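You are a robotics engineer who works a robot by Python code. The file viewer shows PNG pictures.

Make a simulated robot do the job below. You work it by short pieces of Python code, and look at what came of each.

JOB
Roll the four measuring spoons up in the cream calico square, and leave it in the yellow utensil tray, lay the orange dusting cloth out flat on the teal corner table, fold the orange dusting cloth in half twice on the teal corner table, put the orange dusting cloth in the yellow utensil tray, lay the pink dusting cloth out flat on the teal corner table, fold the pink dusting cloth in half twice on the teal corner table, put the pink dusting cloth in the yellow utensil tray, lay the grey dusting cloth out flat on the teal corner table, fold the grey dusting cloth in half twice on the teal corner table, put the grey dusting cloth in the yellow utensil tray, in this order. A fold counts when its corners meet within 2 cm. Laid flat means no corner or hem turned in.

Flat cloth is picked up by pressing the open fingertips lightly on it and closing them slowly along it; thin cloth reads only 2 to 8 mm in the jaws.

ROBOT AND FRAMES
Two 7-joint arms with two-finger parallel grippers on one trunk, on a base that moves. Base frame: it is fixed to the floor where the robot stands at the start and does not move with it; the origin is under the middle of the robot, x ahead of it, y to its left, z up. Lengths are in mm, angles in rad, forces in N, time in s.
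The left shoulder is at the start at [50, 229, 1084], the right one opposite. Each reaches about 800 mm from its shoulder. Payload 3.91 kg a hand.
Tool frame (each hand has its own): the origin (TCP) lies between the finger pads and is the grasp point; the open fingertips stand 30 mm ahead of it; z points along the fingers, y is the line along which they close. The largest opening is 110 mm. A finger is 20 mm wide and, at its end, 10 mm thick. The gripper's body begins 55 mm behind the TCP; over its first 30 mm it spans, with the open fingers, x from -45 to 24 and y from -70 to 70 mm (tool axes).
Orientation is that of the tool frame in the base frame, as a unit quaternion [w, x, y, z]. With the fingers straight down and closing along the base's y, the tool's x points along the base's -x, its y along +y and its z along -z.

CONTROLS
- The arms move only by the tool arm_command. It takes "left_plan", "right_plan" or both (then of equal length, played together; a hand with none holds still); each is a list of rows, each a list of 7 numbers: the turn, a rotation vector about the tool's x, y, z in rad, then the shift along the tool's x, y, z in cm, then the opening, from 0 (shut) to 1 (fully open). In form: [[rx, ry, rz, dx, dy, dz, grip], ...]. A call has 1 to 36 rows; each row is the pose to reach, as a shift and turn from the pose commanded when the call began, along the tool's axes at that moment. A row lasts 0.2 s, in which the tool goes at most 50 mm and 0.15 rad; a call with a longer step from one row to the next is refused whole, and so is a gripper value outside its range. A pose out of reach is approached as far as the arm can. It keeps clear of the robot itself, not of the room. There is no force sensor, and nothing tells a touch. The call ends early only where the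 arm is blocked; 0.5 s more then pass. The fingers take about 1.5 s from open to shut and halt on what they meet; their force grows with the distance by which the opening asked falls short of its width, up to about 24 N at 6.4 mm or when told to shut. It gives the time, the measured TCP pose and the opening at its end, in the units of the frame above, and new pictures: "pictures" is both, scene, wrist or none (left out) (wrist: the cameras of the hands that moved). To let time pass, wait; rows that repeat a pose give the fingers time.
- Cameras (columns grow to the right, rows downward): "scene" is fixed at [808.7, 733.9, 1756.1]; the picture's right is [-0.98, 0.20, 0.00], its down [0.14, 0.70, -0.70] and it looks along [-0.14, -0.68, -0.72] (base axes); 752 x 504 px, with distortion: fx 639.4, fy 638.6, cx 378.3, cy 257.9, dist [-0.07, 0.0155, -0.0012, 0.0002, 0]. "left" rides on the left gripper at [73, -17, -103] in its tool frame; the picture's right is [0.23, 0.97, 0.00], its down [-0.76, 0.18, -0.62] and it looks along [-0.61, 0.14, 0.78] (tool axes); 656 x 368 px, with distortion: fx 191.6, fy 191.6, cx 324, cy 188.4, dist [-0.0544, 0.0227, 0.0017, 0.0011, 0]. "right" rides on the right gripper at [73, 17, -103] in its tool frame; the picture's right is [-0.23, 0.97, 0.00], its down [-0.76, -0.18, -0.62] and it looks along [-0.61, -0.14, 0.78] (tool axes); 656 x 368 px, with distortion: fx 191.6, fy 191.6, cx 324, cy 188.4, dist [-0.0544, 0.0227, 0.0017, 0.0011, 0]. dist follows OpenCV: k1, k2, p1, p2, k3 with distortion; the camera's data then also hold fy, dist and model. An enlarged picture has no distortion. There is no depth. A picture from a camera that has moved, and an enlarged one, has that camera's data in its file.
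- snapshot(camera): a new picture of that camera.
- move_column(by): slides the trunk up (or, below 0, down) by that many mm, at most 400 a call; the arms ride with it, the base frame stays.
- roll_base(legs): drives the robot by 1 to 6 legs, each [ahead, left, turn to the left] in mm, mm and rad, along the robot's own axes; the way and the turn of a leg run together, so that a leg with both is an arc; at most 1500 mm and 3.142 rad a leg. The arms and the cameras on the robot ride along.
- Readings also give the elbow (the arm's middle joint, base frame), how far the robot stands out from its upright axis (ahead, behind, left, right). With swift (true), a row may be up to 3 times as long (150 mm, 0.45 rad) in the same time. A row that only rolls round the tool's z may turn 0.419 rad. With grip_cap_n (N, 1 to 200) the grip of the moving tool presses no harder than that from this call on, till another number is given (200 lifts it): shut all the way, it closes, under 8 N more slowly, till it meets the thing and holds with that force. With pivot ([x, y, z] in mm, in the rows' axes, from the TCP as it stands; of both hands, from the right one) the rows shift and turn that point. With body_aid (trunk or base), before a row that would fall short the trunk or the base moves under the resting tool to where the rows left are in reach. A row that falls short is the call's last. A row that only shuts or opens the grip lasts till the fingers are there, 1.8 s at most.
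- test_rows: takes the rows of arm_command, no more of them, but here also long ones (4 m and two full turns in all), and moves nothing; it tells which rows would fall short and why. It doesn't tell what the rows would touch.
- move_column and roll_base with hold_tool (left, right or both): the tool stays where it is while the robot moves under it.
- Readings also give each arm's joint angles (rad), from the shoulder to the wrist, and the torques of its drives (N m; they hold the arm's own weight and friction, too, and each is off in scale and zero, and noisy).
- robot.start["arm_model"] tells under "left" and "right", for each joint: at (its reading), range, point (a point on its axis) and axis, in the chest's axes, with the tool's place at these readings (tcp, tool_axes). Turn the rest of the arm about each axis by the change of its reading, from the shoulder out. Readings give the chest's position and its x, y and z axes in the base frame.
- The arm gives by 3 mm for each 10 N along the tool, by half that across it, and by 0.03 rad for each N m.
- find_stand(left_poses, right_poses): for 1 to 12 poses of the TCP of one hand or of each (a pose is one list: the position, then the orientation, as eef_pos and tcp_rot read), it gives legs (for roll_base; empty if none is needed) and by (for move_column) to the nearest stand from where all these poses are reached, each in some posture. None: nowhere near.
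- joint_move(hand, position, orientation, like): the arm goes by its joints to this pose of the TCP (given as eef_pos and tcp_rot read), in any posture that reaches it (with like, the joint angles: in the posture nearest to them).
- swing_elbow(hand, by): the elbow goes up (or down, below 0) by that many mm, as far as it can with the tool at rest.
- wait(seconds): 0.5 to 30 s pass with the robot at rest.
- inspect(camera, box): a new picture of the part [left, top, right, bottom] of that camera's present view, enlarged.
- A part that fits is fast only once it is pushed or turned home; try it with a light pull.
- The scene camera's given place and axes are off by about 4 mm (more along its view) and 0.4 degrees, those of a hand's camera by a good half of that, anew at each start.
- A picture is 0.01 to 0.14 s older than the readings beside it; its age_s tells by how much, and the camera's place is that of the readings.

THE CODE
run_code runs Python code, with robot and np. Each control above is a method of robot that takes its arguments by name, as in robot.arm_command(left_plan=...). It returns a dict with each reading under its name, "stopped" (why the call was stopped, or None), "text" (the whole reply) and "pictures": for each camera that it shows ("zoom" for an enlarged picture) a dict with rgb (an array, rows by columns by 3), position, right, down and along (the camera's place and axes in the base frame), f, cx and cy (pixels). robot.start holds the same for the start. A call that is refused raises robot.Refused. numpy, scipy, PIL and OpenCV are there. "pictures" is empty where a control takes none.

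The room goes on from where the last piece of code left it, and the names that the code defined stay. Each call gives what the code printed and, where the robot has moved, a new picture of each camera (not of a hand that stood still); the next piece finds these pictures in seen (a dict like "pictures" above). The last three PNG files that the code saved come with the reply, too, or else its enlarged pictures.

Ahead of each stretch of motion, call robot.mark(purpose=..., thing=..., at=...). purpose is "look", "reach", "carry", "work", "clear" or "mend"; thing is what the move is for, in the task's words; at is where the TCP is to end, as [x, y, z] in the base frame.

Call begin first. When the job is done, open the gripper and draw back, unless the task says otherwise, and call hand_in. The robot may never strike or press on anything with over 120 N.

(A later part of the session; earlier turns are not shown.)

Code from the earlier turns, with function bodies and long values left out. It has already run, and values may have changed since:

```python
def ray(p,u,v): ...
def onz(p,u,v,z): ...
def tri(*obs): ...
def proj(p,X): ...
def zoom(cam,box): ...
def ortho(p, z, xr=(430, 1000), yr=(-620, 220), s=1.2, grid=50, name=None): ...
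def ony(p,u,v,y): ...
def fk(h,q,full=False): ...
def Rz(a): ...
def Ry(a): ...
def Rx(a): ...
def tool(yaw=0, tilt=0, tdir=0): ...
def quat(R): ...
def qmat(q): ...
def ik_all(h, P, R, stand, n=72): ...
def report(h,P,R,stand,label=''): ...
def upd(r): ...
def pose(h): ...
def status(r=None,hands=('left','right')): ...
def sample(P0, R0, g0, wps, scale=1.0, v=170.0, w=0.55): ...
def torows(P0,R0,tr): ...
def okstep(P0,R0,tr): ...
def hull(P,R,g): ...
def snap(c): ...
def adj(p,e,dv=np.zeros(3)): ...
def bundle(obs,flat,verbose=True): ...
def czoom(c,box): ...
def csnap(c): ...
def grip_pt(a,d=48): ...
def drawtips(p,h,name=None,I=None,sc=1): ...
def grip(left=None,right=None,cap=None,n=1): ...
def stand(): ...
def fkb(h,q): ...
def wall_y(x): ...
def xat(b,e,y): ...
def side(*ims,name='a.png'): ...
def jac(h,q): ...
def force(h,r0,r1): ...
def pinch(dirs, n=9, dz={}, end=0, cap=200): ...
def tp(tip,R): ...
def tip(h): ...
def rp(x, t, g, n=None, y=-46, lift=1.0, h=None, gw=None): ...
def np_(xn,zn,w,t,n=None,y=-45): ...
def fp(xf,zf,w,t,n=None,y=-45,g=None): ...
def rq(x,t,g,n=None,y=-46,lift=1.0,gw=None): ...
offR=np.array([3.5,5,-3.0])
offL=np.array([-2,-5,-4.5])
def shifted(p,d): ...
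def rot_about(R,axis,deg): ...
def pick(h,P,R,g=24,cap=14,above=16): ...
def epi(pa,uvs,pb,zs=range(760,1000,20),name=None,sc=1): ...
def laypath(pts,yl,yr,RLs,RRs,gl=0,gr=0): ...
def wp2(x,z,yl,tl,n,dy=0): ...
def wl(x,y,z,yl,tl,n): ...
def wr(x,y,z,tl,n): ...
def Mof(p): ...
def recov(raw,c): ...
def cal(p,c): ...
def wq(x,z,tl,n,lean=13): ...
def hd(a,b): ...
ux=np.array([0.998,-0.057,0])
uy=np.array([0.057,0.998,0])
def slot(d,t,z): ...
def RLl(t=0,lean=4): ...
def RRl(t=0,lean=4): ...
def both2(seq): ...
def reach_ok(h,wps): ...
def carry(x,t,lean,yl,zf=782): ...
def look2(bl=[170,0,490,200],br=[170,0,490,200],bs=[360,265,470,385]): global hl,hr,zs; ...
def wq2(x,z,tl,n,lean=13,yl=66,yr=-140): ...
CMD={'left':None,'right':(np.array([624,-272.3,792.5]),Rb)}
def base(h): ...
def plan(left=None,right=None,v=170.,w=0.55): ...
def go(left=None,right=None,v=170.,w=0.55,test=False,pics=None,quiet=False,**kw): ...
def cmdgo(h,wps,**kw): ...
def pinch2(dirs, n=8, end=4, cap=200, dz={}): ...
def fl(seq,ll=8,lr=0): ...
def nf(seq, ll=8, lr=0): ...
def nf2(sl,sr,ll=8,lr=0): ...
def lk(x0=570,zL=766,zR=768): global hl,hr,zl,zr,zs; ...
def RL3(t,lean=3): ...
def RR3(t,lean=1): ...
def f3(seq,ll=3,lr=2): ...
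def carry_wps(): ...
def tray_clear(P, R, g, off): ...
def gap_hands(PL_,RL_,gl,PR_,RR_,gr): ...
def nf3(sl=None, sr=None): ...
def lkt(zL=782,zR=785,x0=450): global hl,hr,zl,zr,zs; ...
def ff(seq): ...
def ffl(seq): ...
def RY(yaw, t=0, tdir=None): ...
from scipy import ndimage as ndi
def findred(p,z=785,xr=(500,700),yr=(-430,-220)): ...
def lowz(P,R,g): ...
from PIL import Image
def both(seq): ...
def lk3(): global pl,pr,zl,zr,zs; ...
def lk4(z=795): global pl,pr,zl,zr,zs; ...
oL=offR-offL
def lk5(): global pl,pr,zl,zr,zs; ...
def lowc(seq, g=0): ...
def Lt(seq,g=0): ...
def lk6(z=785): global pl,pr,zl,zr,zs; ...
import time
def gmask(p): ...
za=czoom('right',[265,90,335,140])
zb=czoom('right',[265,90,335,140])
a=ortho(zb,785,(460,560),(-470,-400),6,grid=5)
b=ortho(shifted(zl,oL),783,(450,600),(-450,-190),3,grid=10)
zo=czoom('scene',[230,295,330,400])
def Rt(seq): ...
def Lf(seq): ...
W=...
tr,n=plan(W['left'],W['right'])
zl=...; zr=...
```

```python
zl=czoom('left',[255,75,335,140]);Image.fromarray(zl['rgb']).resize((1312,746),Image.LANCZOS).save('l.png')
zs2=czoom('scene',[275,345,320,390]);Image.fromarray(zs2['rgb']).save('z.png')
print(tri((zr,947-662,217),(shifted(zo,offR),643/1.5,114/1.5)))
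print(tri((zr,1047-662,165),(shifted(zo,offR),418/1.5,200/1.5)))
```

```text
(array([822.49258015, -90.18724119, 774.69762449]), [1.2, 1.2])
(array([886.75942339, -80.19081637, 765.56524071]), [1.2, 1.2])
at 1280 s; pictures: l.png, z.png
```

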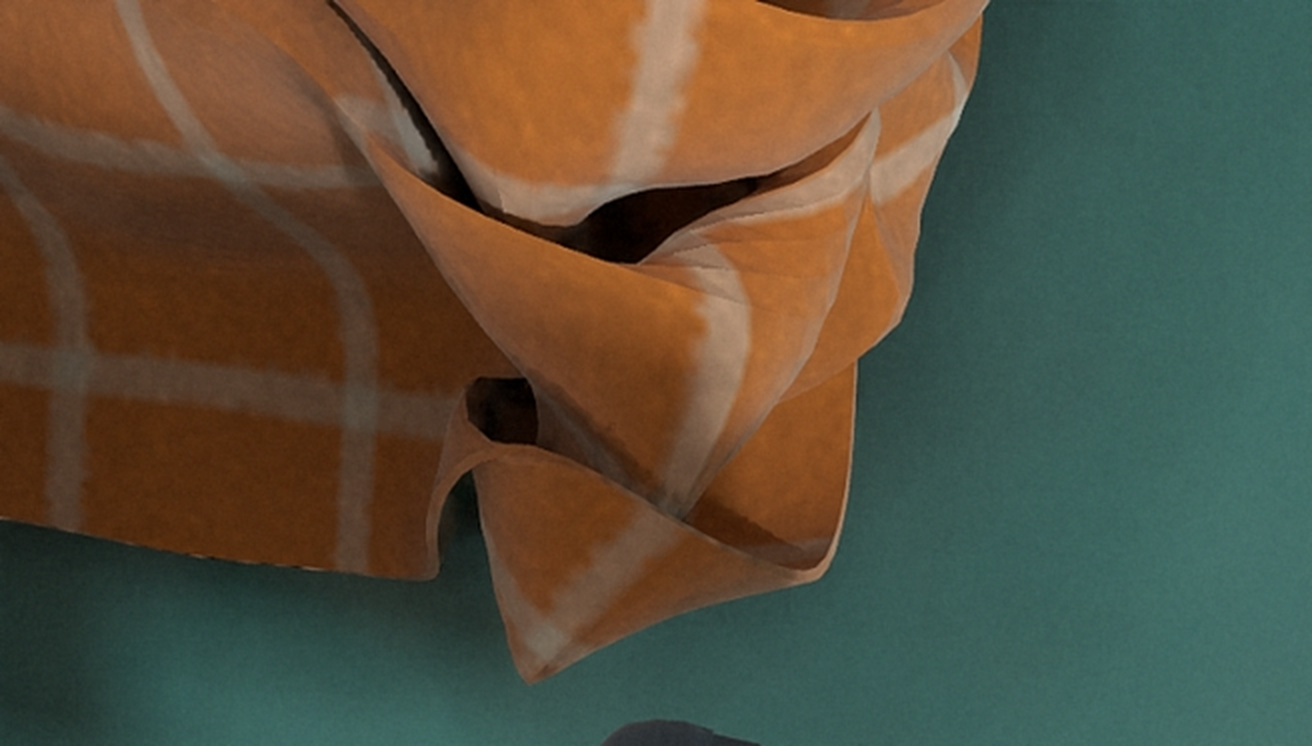

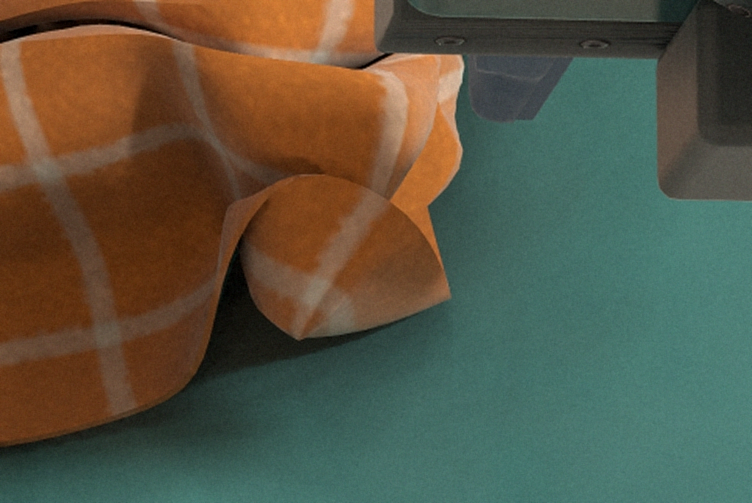

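```python
a=ortho(zr,775,(780,900),(-120,-20),5,grid=10);b=ortho(shifted(zo,offR),778,(780,900),(-120,-20),5,grid=10);side(a,b,name='a.png')
print(tri((zr,930-662,178),(shifted(zo,offR),665/1.5,137/1.5)))
print(tri((zr,932-662,82),(shifted(zo,offR),632/1.5,220/1.5)))
A=RRl(8,15);P=tp([820,-80,770],A);print(lowz(P,A,40))
```

```text
(array([816.97073582, -71.25112408, 785.75046136]), [0.8, 0.8])
(array([827.80055034, -36.8156745 , 794.55292518]), [0.2, 0.2])
763.2652289227458
at 1280 s; pictures: a.png
```

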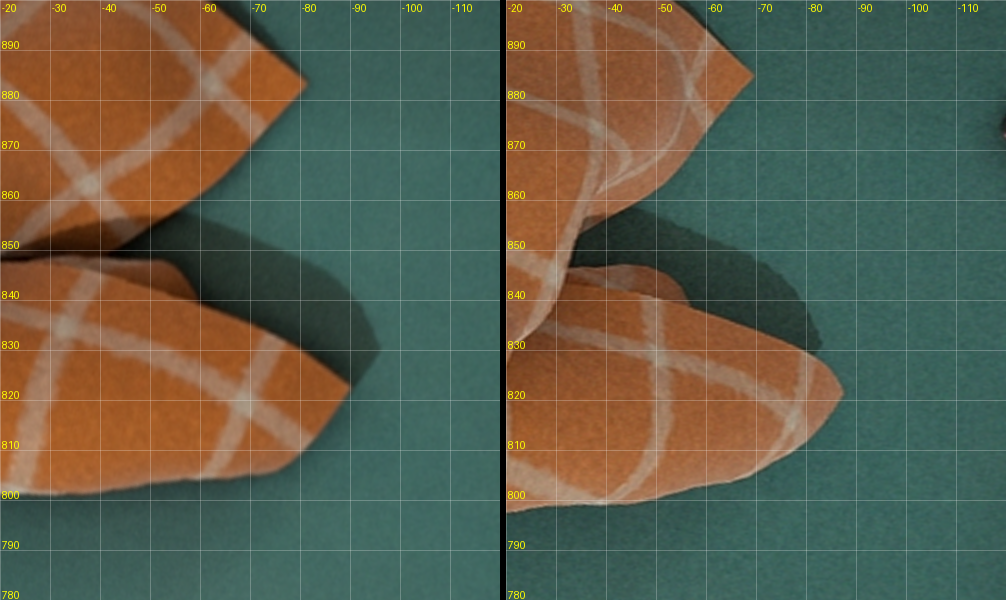

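```python
A=RRl(4,10);P=tp([819,-80,771],A);print(lowz(P,A,42))
W=dict(right=[(P+[0,-4,30],A,42,6),(P,A,42,5)])
AL=tool(87,50,-93)
W['left']=[(tp([660,130,900],AL),AL,34,11)]
if go(**W,test=True):
    r=go(**W)
    zr=czoom('right',[240,90,420,210]);zs=czoom('scene',[260,290,320,345]);side(zr['rgb'],zs['rgb'],name='b.png')
```

```text
767.1078381064715
left rows 11 min tip z 856 body z 909 max x 831 y 41..285
right rows 11 min tip z 767 body z 842 max x 883 y -212..-8
every row is in reach
t 1282.4 stopped: None
  left [661.3, 153.0, 918.9] z [-0.04 -0.76 -0.64] x [-0.03 -0.64  0.77] w 34.7 elb [ 467.  520. 1026.] q [ 1.28  0.84 -1.32  1.73 -1.11  1.01 -0.89]
  right [816.5, -84.7, 800.2] z [ 0.08  0.17 -0.98] x [0.04 0.98 0.18] w 42.3 elb [ 516. -213.  999.] q [ 1.26  0.24 -1.16  0.72 -1.89  1.42 -1.15]
at 1282 s; pictures: scene, right, left, b.png
```

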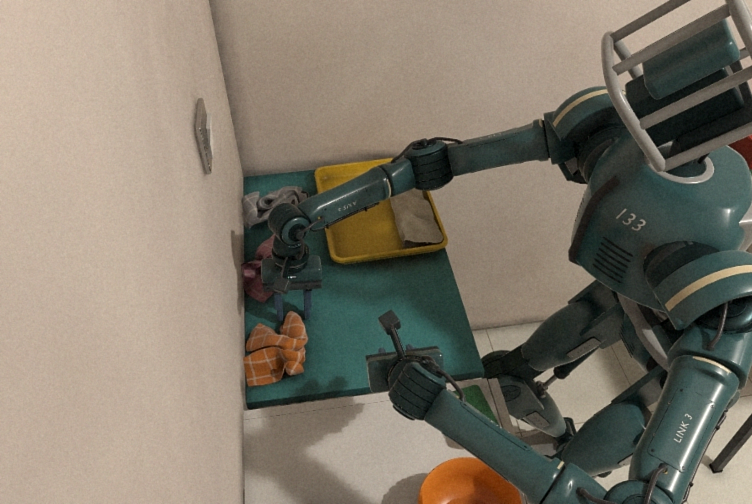

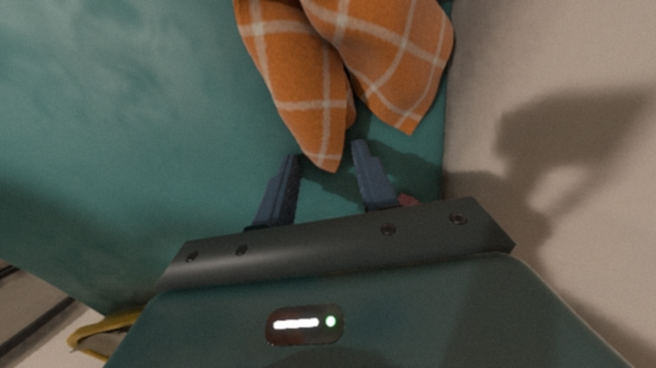

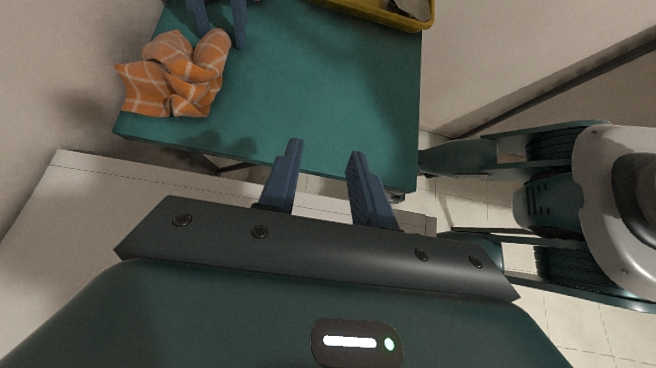

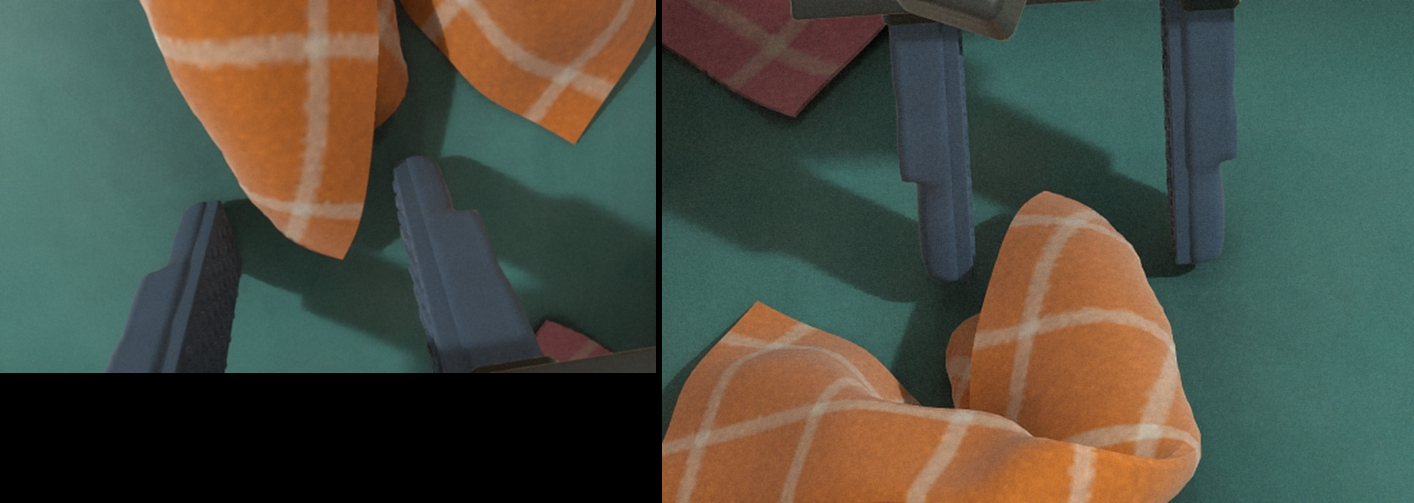

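```python
P=tp([819,-77,771],A)
r=go(right=[(P,A,5,7)],grip_cap_n=200,quiet=True)
r=go(right=[(P+[0,0,2],A,0,4)],grip_cap_n=8)
zr=czoom('right',[240,90,420,210]);zs=czoom('scene',[260,290,320,345]);side(zr['rgb'],zs['rgb'],name='b.png')
```

```text
t 1292.6 stopped: None
  right [816.6, -82.0, 802.4] z [ 0.08  0.17 -0.98] x [0.04 0.98 0.18] w 2.8 elb [ 517. -211. 1000.] q [ 1.26  0.23 -1.16  0.72 -1.89  1.42 -1.15]
at 1293 s; pictures: scene, right, b.png
```

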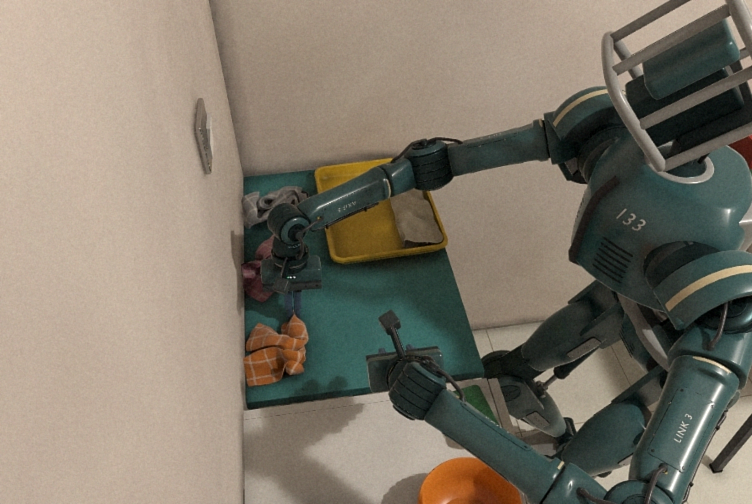

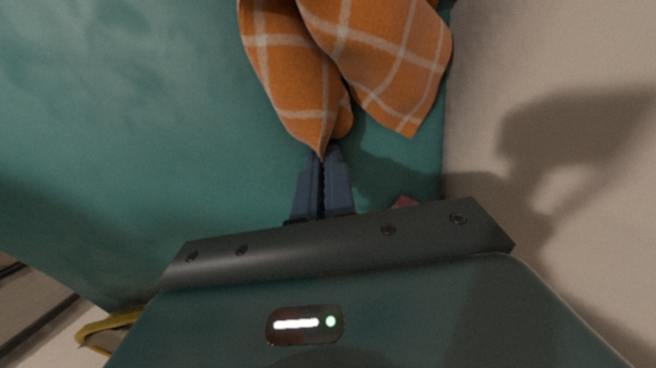

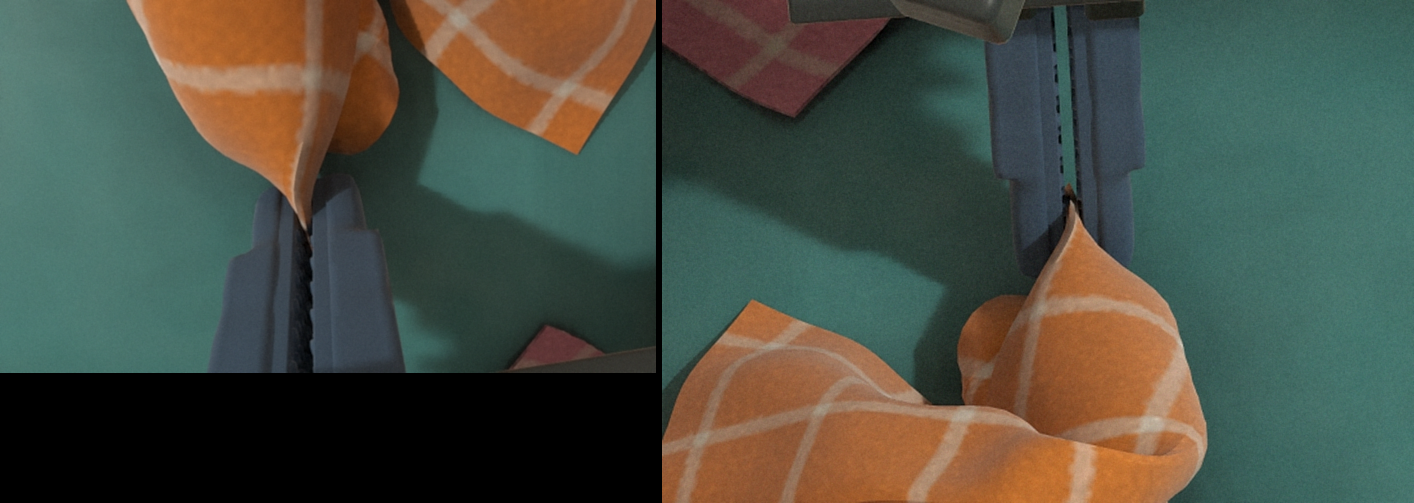

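```python
W=dict(right=Rt([((805,-60,860),4,6,0,5),((745,-60,1000),4,0,0,6),((660,-85,1140),0,0,0,8)]))
AL=tool(87,85,-93)
W['left']=[(tp([655,120,930],AL),AL,34,16)]
robot.mark(purpose='work',thing='lay the orange dusting cloth out flat',at=W['right'][-1][0].round().tolist())
if go(**W,test=True):
    r=go(**W)
    zl=czoom('left',[130,0,520,220]);zs=czoom('scene',[290,150,440,370]);side(zl['rgb'],zs['rgb'],name='b.png')
```

```text
left rows 19 min tip z 893 body z 893 max x 738 y 118..292
right rows 19 min tip z 780 body z 854 max x 882 y -149..35
every row is in reach
t 1296.9 stopped: None
  left [656.6, 150.1, 932.4] z [-0.06 -0.99 -0.09] x [ 0.   -0.09  1.  ] w 34.7 elb [428. 522. 950.] q [ 0.86  0.83 -1.01  1.64 -0.59  0.92 -1.46]
  right [660.6, -84.8, 1169.5] z [-0.  0. -1.] x [0.06 1.   0.  ] w 2.8 elb [ 449. -274. 1259.] q [ 2.23  0.46 -1.73  1.25 -1.04  1.88 -0.72]
at 1297 s; pictures: scene, right, left, b.png
```

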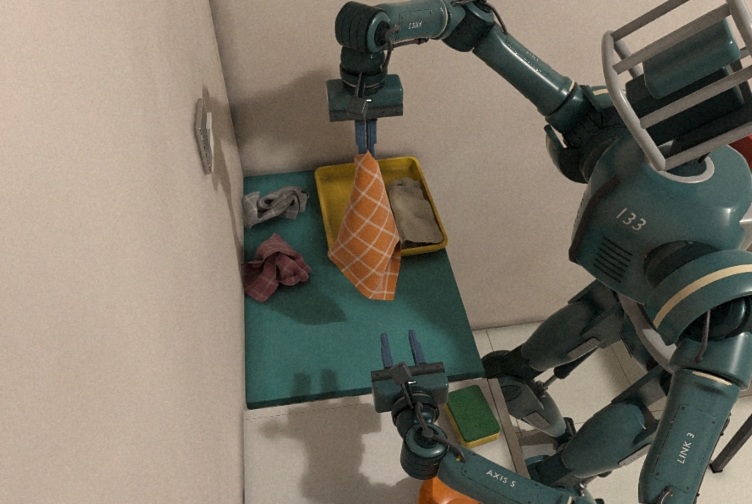

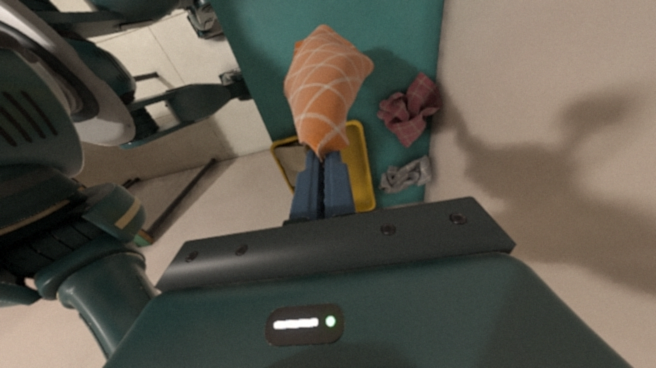

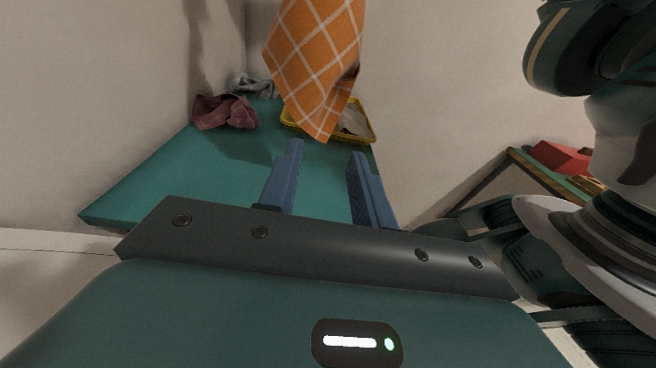

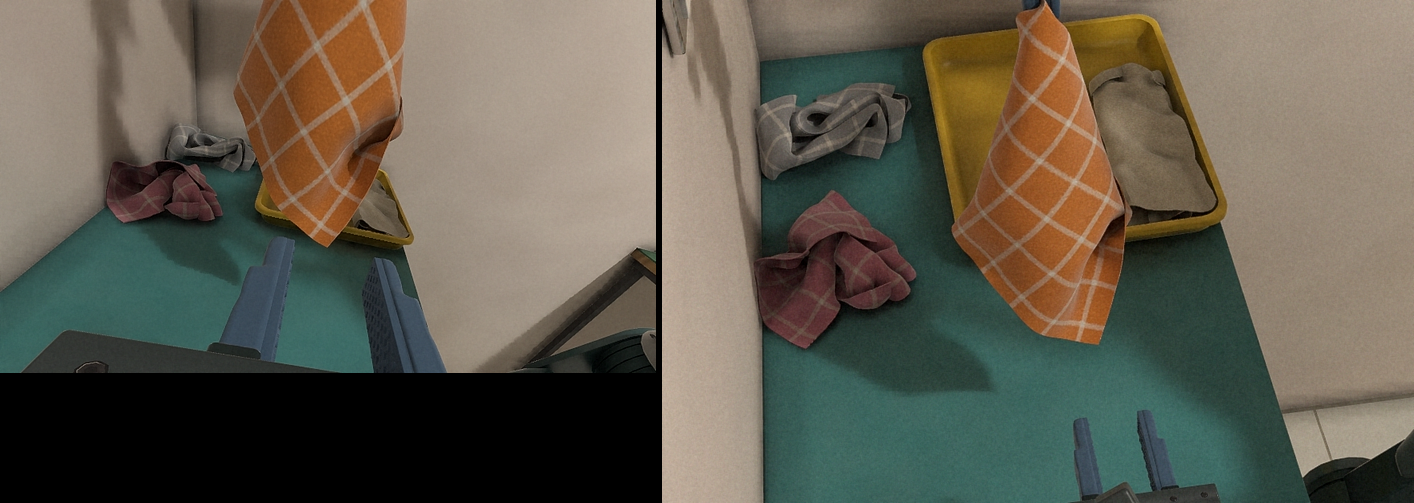

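```python
print(tri((shifted(zl,oL),328,246),(shifted(zs,offR),437,345)),tip('right'))
print(tri((shifted(zl,oL),234,93),(shifted(zs,offR),952-662,233)))
zr=czoom('right',[250,10,400,170]);Image.fromarray(zr['rgb']).resize((1312,746),Image.LANCZOS).save('r.png')
zs2=czoom('scene',[320,190,420,310]);Image.fromarray(zs2['rgb']).resize((1128,754),Image.LANCZOS).save('z.png')
```

```text
(array([638.20033608,   4.14836848, 869.22669698]), [0.2, 0.2]) [ 660.55880399  -84.75634184 1139.50006005]
(array([738.86155769, -63.59158708, 951.64066251]), [2.6, 2.6])
at 1301 s; pictures: r.png, z.png
```

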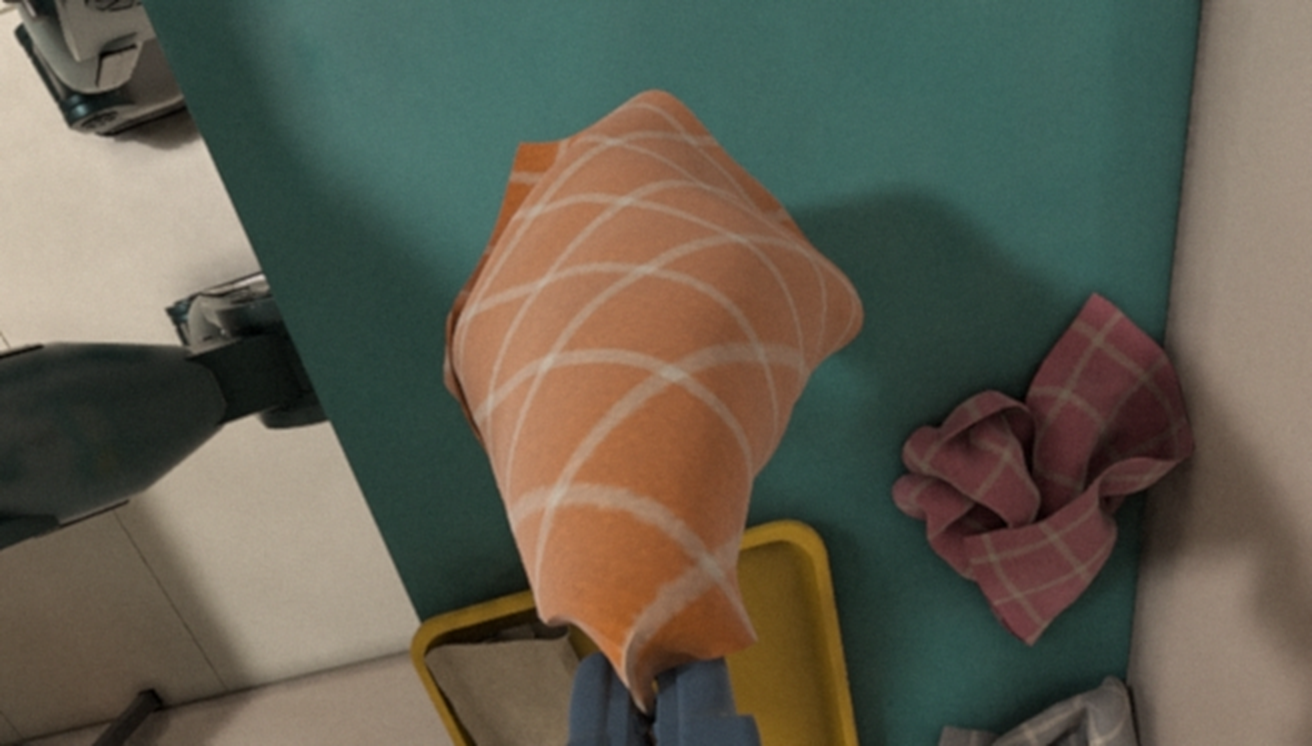

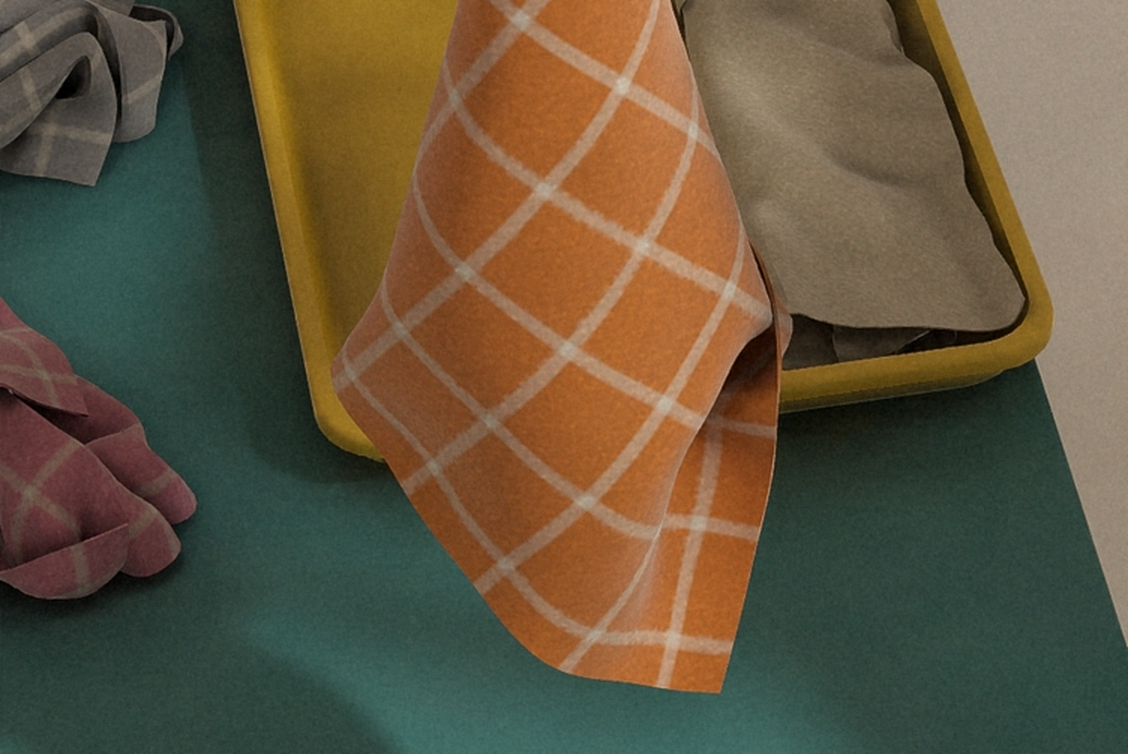

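```python
B=tool(-3)
W=dict(right=[(tp([670,-90,1140],B),B,0,12)])
if go(**W,test=True):
    r=go(**W)
    zl=czoom('left',[200,0,440,160]);zs=czoom('scene',[310,140,440,320]);side(zl['rgb'],zs['rgb'],name='b.png')
```

```text
right rows 15 min tip z 1140 body z 1225 max x 747 y -171..14
every row is in reach
t 1306.7 stopped: None
  right [670.0, -89.4, 1169.5] z [ 0. -0. -1.] x [-1.    0.06 -0.  ] w 2.8 elb [ 455. -271. 1254.] q [ 2.2   0.44 -1.7   1.21 -1.08  1.9  -2.32]
at 1307 s; pictures: scene, right, b.png
```

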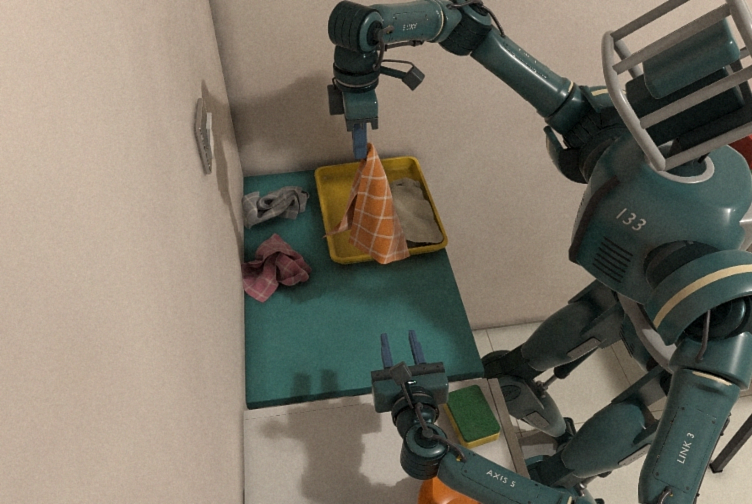

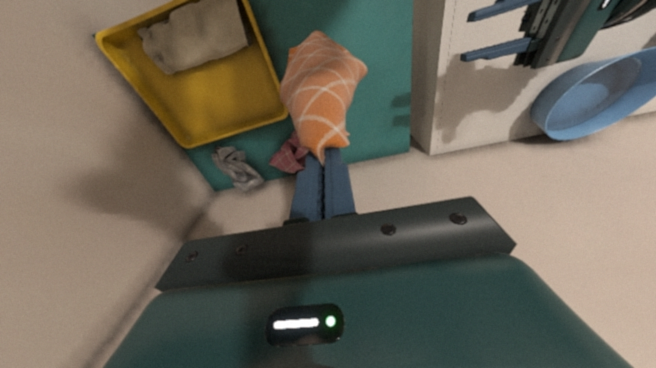

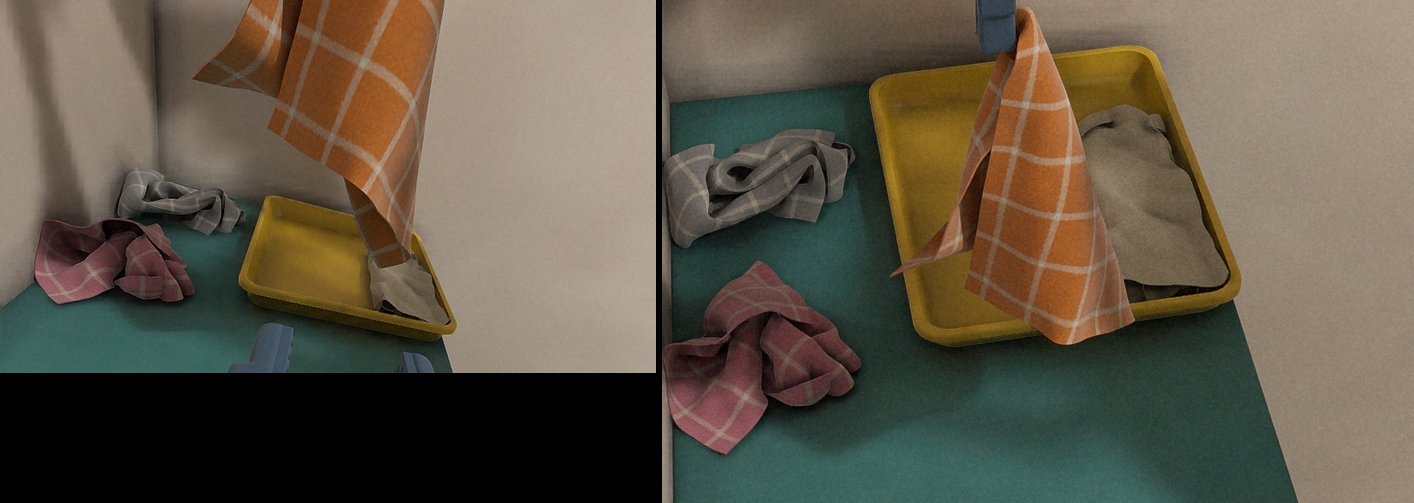

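```python
zlR=shifted(zl,oL);zsR=shifted(zs,offR)
for n,a,b in(('c1',(267,127),(303,287)),('c2',(192,78),(229,276)),('fold',(365,195),(405,344)),('x1',(292,112),(322,281)),('x2',(330,132),(366,303)),('x3',(305,52),(330,238))):
    print(n,tri((zlR,*a),(zsR,*b)))
```

```text
c1 (array([702.14258526, -69.294697  , 959.5446528 ]), [1.1, 1.1])
c2 (array([748.02250384, -75.88401805, 971.83855455]), [1.2, 1.2])
fold (array([643.79101297, -16.6435609 , 949.19841791]), [1.9, 1.9])
x1 (array([689.67986424, -60.75338677, 971.23762818]), [0.3, 0.3])
x2 (array([666.68675074, -36.25289273, 970.64967059]), [0.2, 0.2])
x3 (array([684.79977307, -68.75247016, 999.00426944]), [2.2, 2.2])
at 1307 s; pictures: none, as the robot has not moved
```

```python
B=tool(62)
W=dict(right=[(tp([660,-100,1140],B),B,0,11)])
AL=tool(80,85,-100)
W['left']=[(tp([685,70,958],AL),AL,34,11)]
if go(**W,test=True):
    r=go(**W)
    zl=czoom('left',[210,20,450,190]);zs=czoom('scene',[310,170,440,320]);side(zl['rgb'],zs['rgb'],name='b.png')
```

```text
left rows 11 min tip z 921 body z 894 max x 782 y 64..285
right rows 11 min tip z 1140 body z 1225 max x 744 y -200..-12
right hand would fall short: row 8, 9, 10, 11 (row 8: joint 6, 7 at its end (1 is at the shoulder); short by 2.0 mm and 0.157 rad; another posture of the arm reaches the last pose; with body_aid the robot looks for a place from which the rows are in reach)
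at 1308 s; pictures: scene
```

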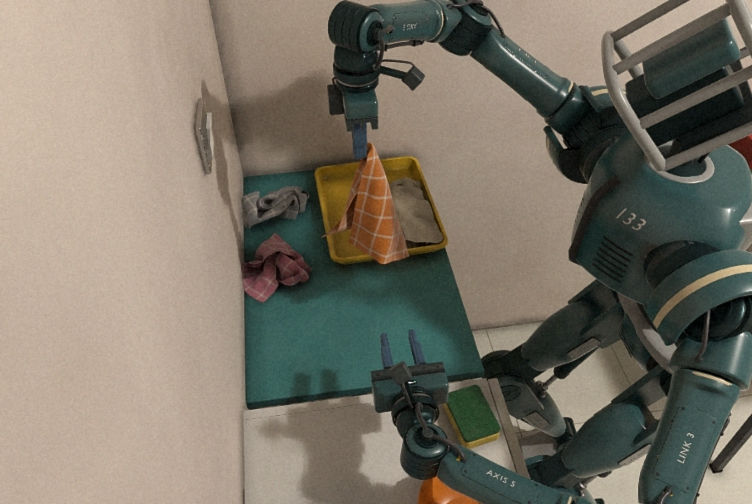

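```python
import io,contextlib
def T(**k):
    with contextlib.redirect_stdout(io.StringIO()) as s: ok=go(test=True,**k)
    return ok
for p in([620,-100,1090],[620,-150,1090],[600,-60,1090],[660,-150,1090],[580,-130,1090]):
    print(p,[y for y in(35,45,55,65) if T(right=[(tp(p,tool(y)),tool(y),0,14)])])
for y in(75,65,55):
    AL=tool(y,85,y-180);print(y,[T(left=[(tp([x,-50,925],AL),AL,34,14)]) for x in(640,670,700)])
```

```text
[620, -100, 1090] [35, 45]
[620, -150, 1090] [35, 45]
[600, -60, 1090] [35, 45, 55]
[660, -150, 1090] [35]
[580, -130, 1090] [35, 45, 55]
75 [True, True, True]
65 [True, True, True]
55 [True, True, False]
at 1308 s; pictures: scene
```

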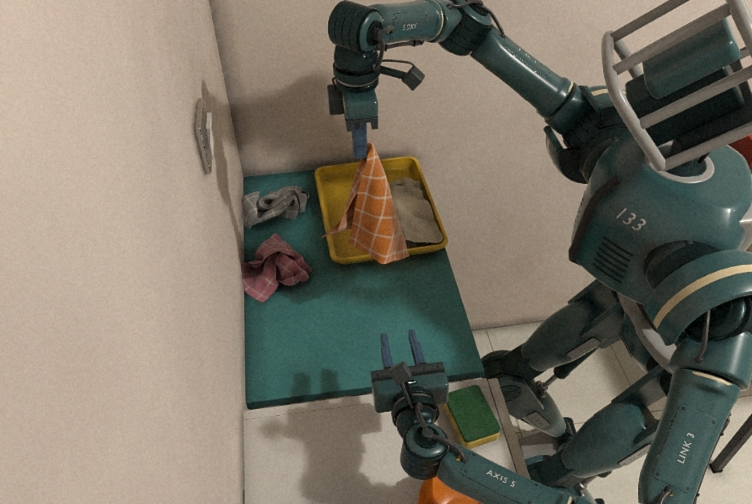

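```python
B=tool(52)
W=dict(right=[(tp([595,-90,1095],B),B,0,12)])
AL=tool(66,85,-114)
W['left']=[(tp([660,60,922],AL),AL,34,12)]
if go(**W,test=True):
    r=go(**W)
    zl=czoom('left',[210,20,450,190]);zs=czoom('scene',[340,190,470,340]);side(zl['rgb'],zs['rgb'],name='b.png')
```

```text
left rows 12 min tip z 912 body z 885 max x 790 y 48..285
right rows 12 min tip z 1095 body z 1180 max x 713 y -187..-7
every row is in reach
t 1311.3 stopped: None
  left [671.8, 87.4, 924.5] z [-0.41 -0.91 -0.09] x [-0.03 -0.08  1.  ] w 34.7 elb [499. 425. 948.] q [ 1.04  0.47 -1.09  1.18 -0.61  1.36 -1.54]
  right [595.6, -89.6, 1125.0] z [-0.  0. -1.] x [-0.62 -0.79 -0.  ] w 2.8 elb [ 437. -327. 1223.] q [ 2.13  0.65 -1.57  1.67 -1.08  1.85 -3.  ]
at 1312 s; pictures: scene, right, left, b.png
```

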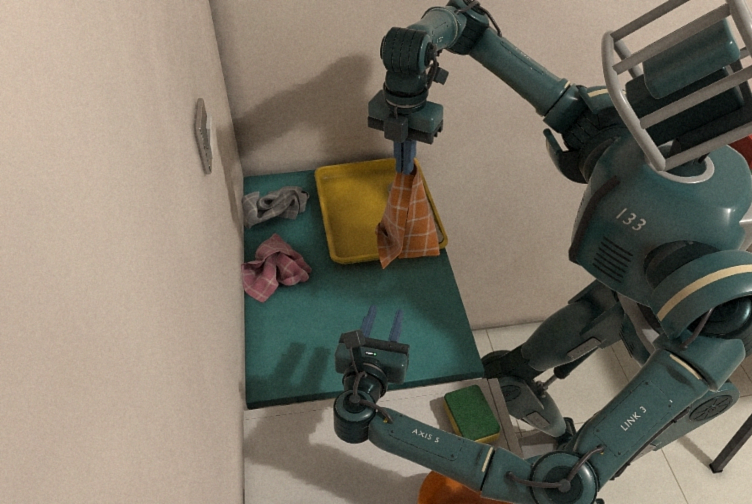

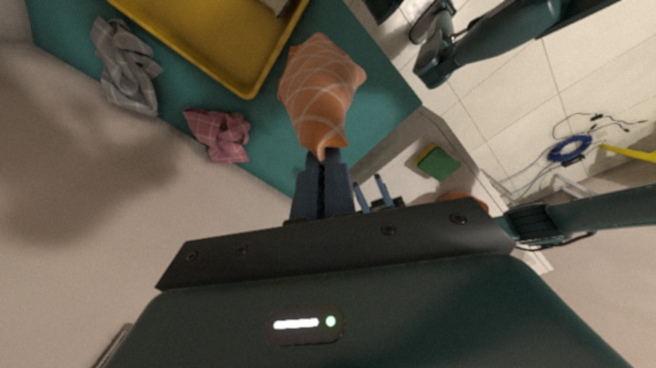

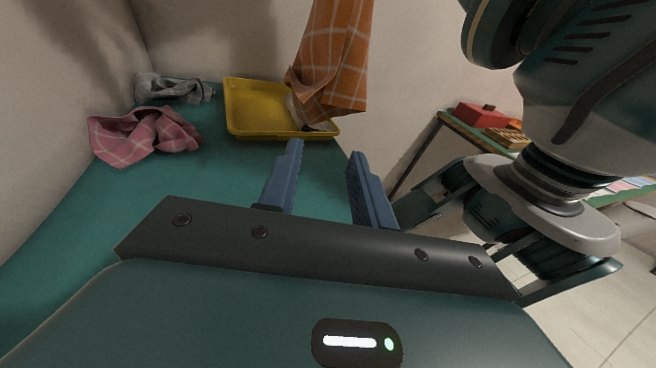

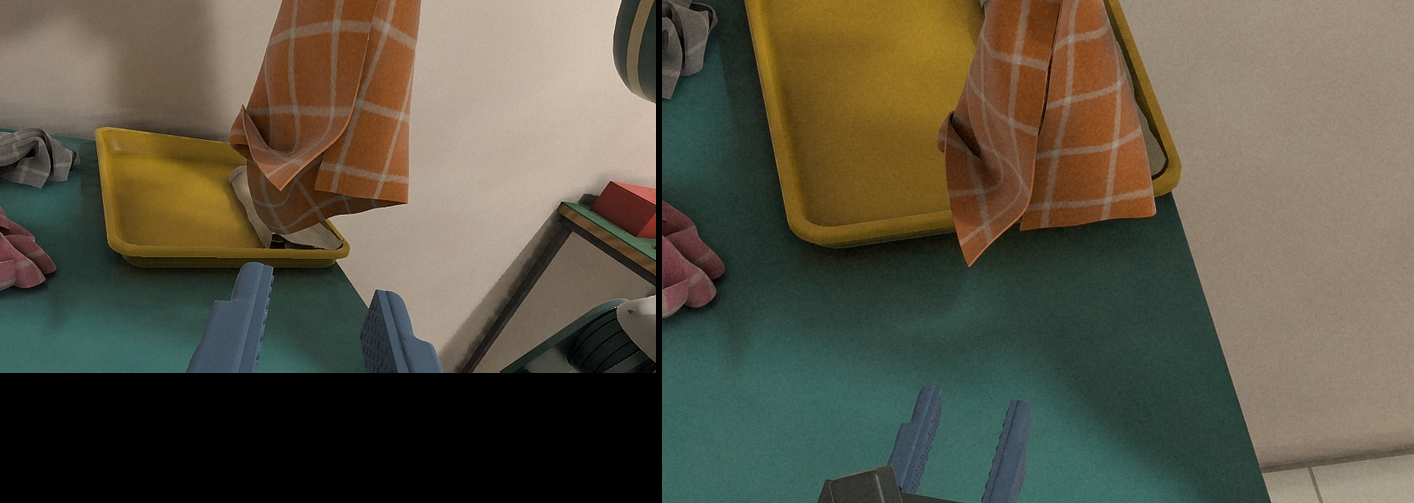

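```python
zl=czoom('left',[275,60,355,120]);zs=czoom('scene',[365,215,425,275]);side(zl['rgb'],zs['rgb'],name='b.png')
```

```text
at 1313 s; pictures: b.png
```

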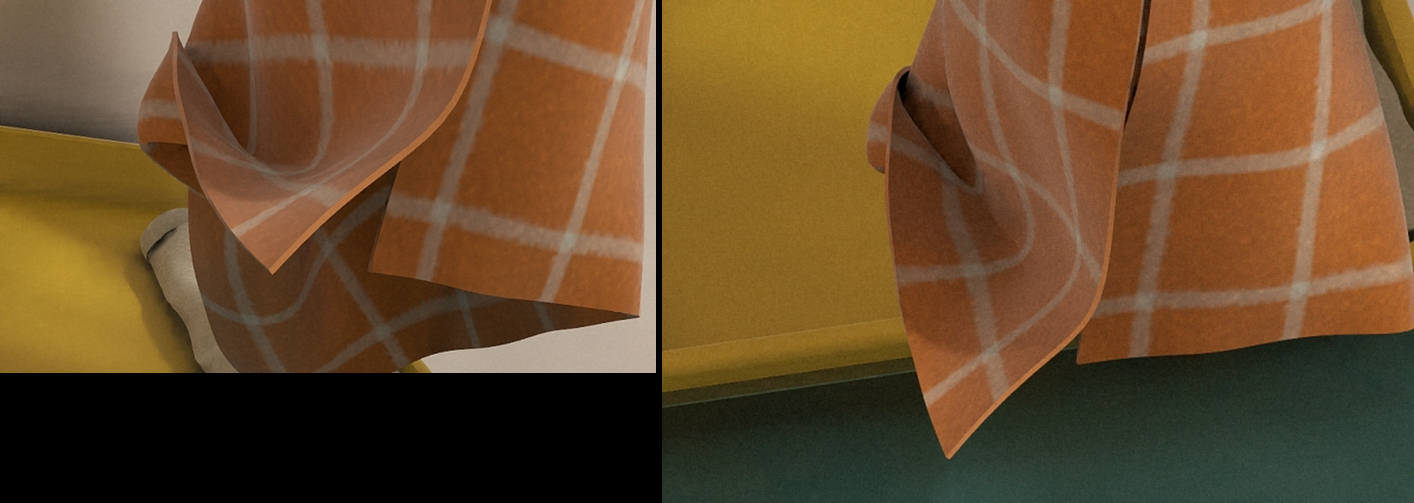

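```python
zlL=zl;zsL=shifted(zs,offL)
pts={}
for n,a,b in(('tip',(273,273),(949,459)),('cross',(292,205),(987,355)),('e1',(236,235),(927,396)),('e2',(325,214),(1003,402)),('f1',(190,145),(897,274))):
    pts[n],e=tri((zlL,*a),(zsL,b[0]-662,b[1]));print(n,pts[n].round(1),e)
d=pts['cross']-pts['tip'];d/=np.linalg.norm(d)
n_=np.cross(pts['e1']-pts['tip'],pts['e2']-pts['tip']);n_/=np.linalg.norm(n_);print(d.round(2),n_.round(2))
```

```text
tip [640.6 -33.7 923.8] [0.2, 0.2]
cross [627.4 -59.5 927.1] [0.9, 0.9]
e1 [641.  -54.  922.5] [0.2, 0.2]
e2 [628.4 -40.4 932.4] [1.2, 1.2]
f1 [641.2 -86.7 927.8] [0.5, 0.5]
[-0.45 -0.88  0.11] [-0.59  0.04 -0.81]
at 1313 s; pictures: none, as the robot has not moved
```

```python
def frame(z,yv):
    z=np.array(z,float);z/=np.linalg.norm(z);y=np.array(yv,float);y-=z*(y@z);y/=np.linalg.norm(y);return np.stack([np.cross(y,z),y,z],1)
AL=frame([-0.43,-0.9,0.03],[-0.6,0.2,-0.8]);Pt=pts['tip']+d*20
W=dict(left=[(tp(Pt-AL[:,2]*45,AL),AL,32,9),(tp(Pt,AL),AL,32,5)])
robot.mark(purpose='reach',thing='orange dusting cloth (second corner)',at=W['left'][-1][0].round().tolist())
if go(**W,test=True):
    r=go(**W)
    zl=czoom('left',[250,80,410,210]);zs=czoom('scene',[360,225,430,300]);side(zl['rgb'],zs['rgb'],name='b.png')
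```

```text
left rows 14 min tip z 898 body z 837 max x 798 y -61..233
every row is in reach
t 1316.0 stopped: None
  left [643.8, -24.5, 924.4] z [-0.43 -0.9   0.03] x [-0.7   0.35  0.62] w 31.7 elb [496. 341. 906.] q [ 0.91  0.18 -0.94  1.14 -0.78  1.26 -2.39]
at 1316 s; pictures: scene, left, b.png
```

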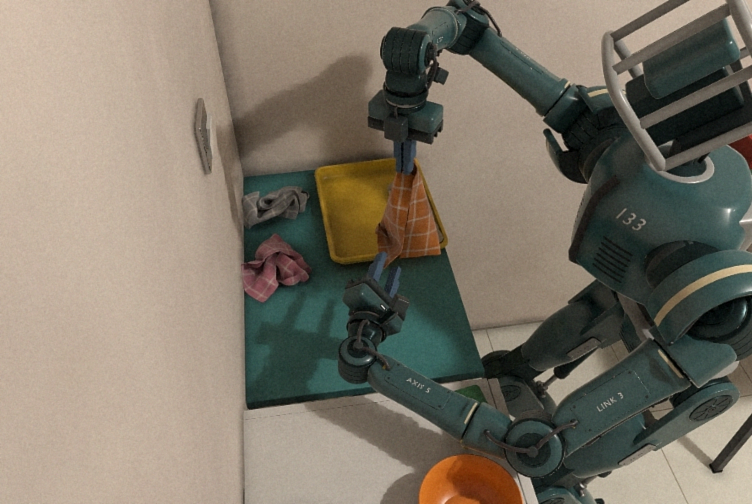

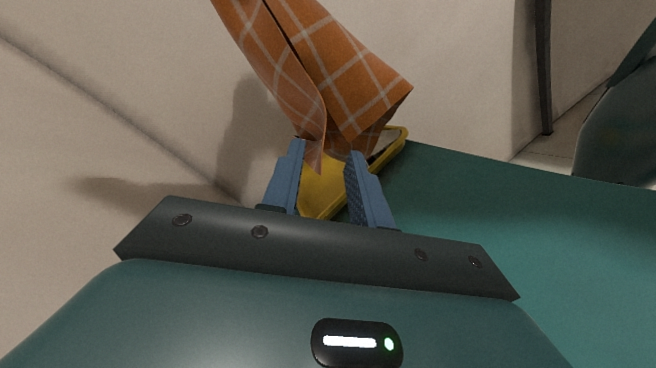

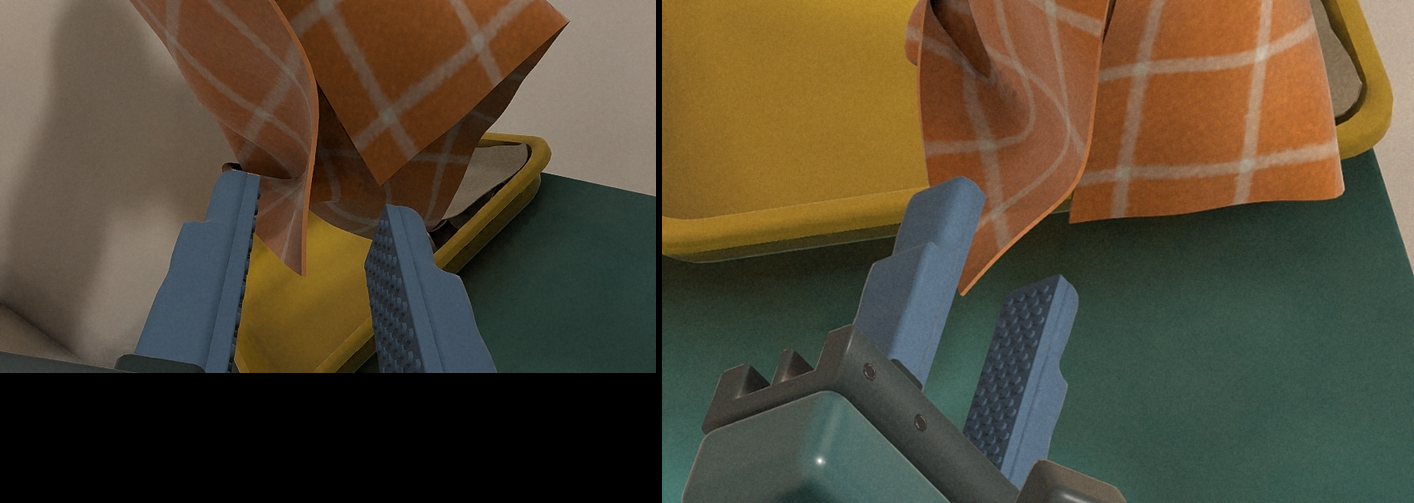

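```python
P=CMD['left'][0]
r=go(left=[(P,AL,5,5)],grip_cap_n=200,quiet=True)
r=go(left=[(P,AL,0,3)],grip_cap_n=8)
def RB(yaw,lean,t=0): return rot_about(rot_about(tool(yaw),ux,lean),uy,-t)
def two(seq):
    # (x, z, y left, y right [scene frame], left (tilt,lean), right (yaw,lean,tilt), rows); edge kept square to the table
    L=[];R_=[]
    for x,z,yl,yr,(tl,ll),(yw,lr,tr_),n in seq:
        sh=-(x-650)*0.057;A_=RLl(tl,ll);B_=RB(yw,lr,tr_);dx=(yl-yr)/2*0.057
        L.append((tp(np.array([x+dx,yl+sh,z])+offL,A_),A_,0,n));R_.append((tp(np.array([x-dx,yr+sh,z])+offR,B_),B_,0,n))
    return dict(left=L,right=R_)
W=two([(560,1030,35,-128,(0,45),(50,15,0),13)])
print(go(**W,test=True))
W2=two([(560,1030,35,-128,(0,45),(50,15,0),13),(455,1010,38,-128,(0,40),(50,15,0),6),(450,935,38,-128,(0,40),(50,15,0),5),(530,875,38,-128,(-10,35),(50,12,-10),6),(650,810,38,-128,(-20,25),(45,10,-20),7),(735,780,38,-128,(-25,20),(45,8,-22),7)])
print(go(**W2,test=True))
print([gap_hands(a[0]+oL,a[1],0,b[0],b[1],0)[0] for a,b in zip(W2['left'],W2['right'])])
```

```text
t 1324.2 stopped: None
  left [643.6, -24.2, 925.3] z [-0.43 -0.9   0.03] x [-0.7   0.35  0.62] w 2.1 elb [497. 342. 907.] q [ 0.91  0.18 -0.94  1.14 -0.78  1.26 -2.39]
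left rows 13 min tip z 916 body z 846 max x 767 y -54..185
right rows 13 min tip z 1023 body z 1093 max x 676 y -252..-13
every row is in reach
True
left rows 44 min tip z 768 body z 804 max x 870 y -54..186
right rows 44 min tip z 772 body z 823 max x 866 y -252..-13
left hand would fall short: row 21, 22 (row 21: the arm is stretched; short by 6.0 mm and 0.0 rad; no clear posture reaches the last pose from here; it does with the base 100.0 mm ahead and 0.0 to the left; it does with the tool turned by [0.052, -0.489, 0.157] rad about the base axes; with body_aid the robot looks for a place from which the rows are in reach)
right hand would fall short: row 17, 18, 19, 20, 21, 22 (row 17: joint 7 at its end (1 is at the shoulder); short by 40.0 mm and 0.07 rad; another posture of the arm reaches the last pose; with body_aid the robot looks for a place from which the rows are in reach)
False
[138.3, 128.8, 128.8, 110.4, 77.1, 63.4]
at 1324 s; pictures: scene, left
```

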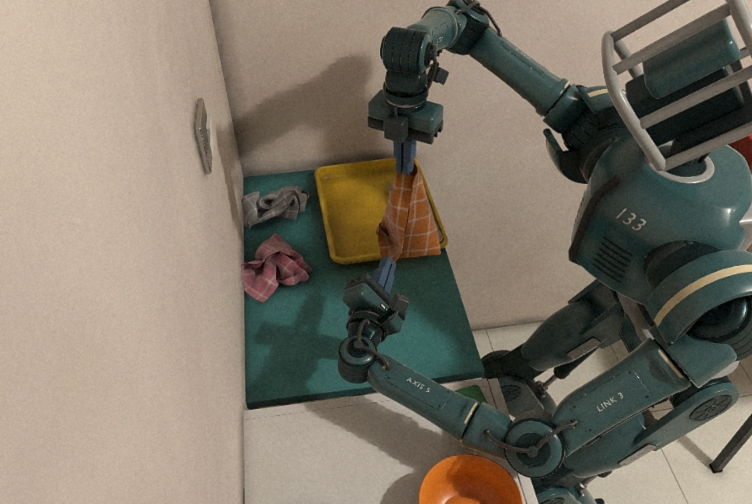

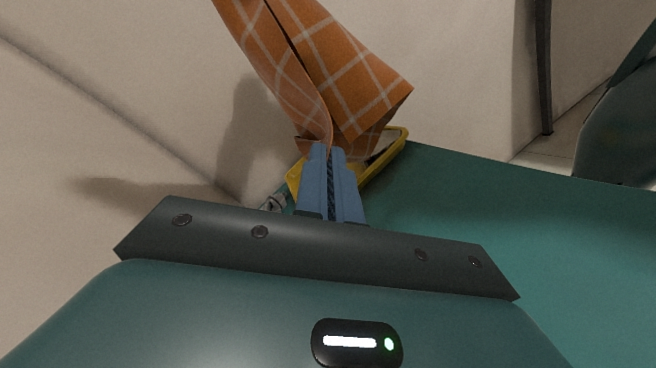

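```python
robot.mark(purpose='work',thing='lay the orange dusting cloth out flat',at=W['right'][-1][0].round().tolist())
r=go(**W)
zs=czoom('scene',[360,170,490,330]);Image.fromarray(zs['rgb']).save('z.png')
```

```text
t 1327.3 stopped: None
  left [563.8, 56.9, 1046.4] z [-0.04 -0.71 -0.71] x [-0.04 -0.7   0.71] w 2.1 elb [ 501.  479. 1134.] q [ 1.75  0.68 -1.46  2.   -1.13  0.95 -0.29]
  right [558.3, -124.7, 1056.2] z [ 0.02  0.26 -0.97] x [-0.64 -0.74 -0.21] w 2.8 elb [ 380. -405. 1159.] q [ 1.99  1.01 -1.55  1.99 -1.08  1.59 -3.01]
at 1327 s; pictures: scene, right, left, z.png
```

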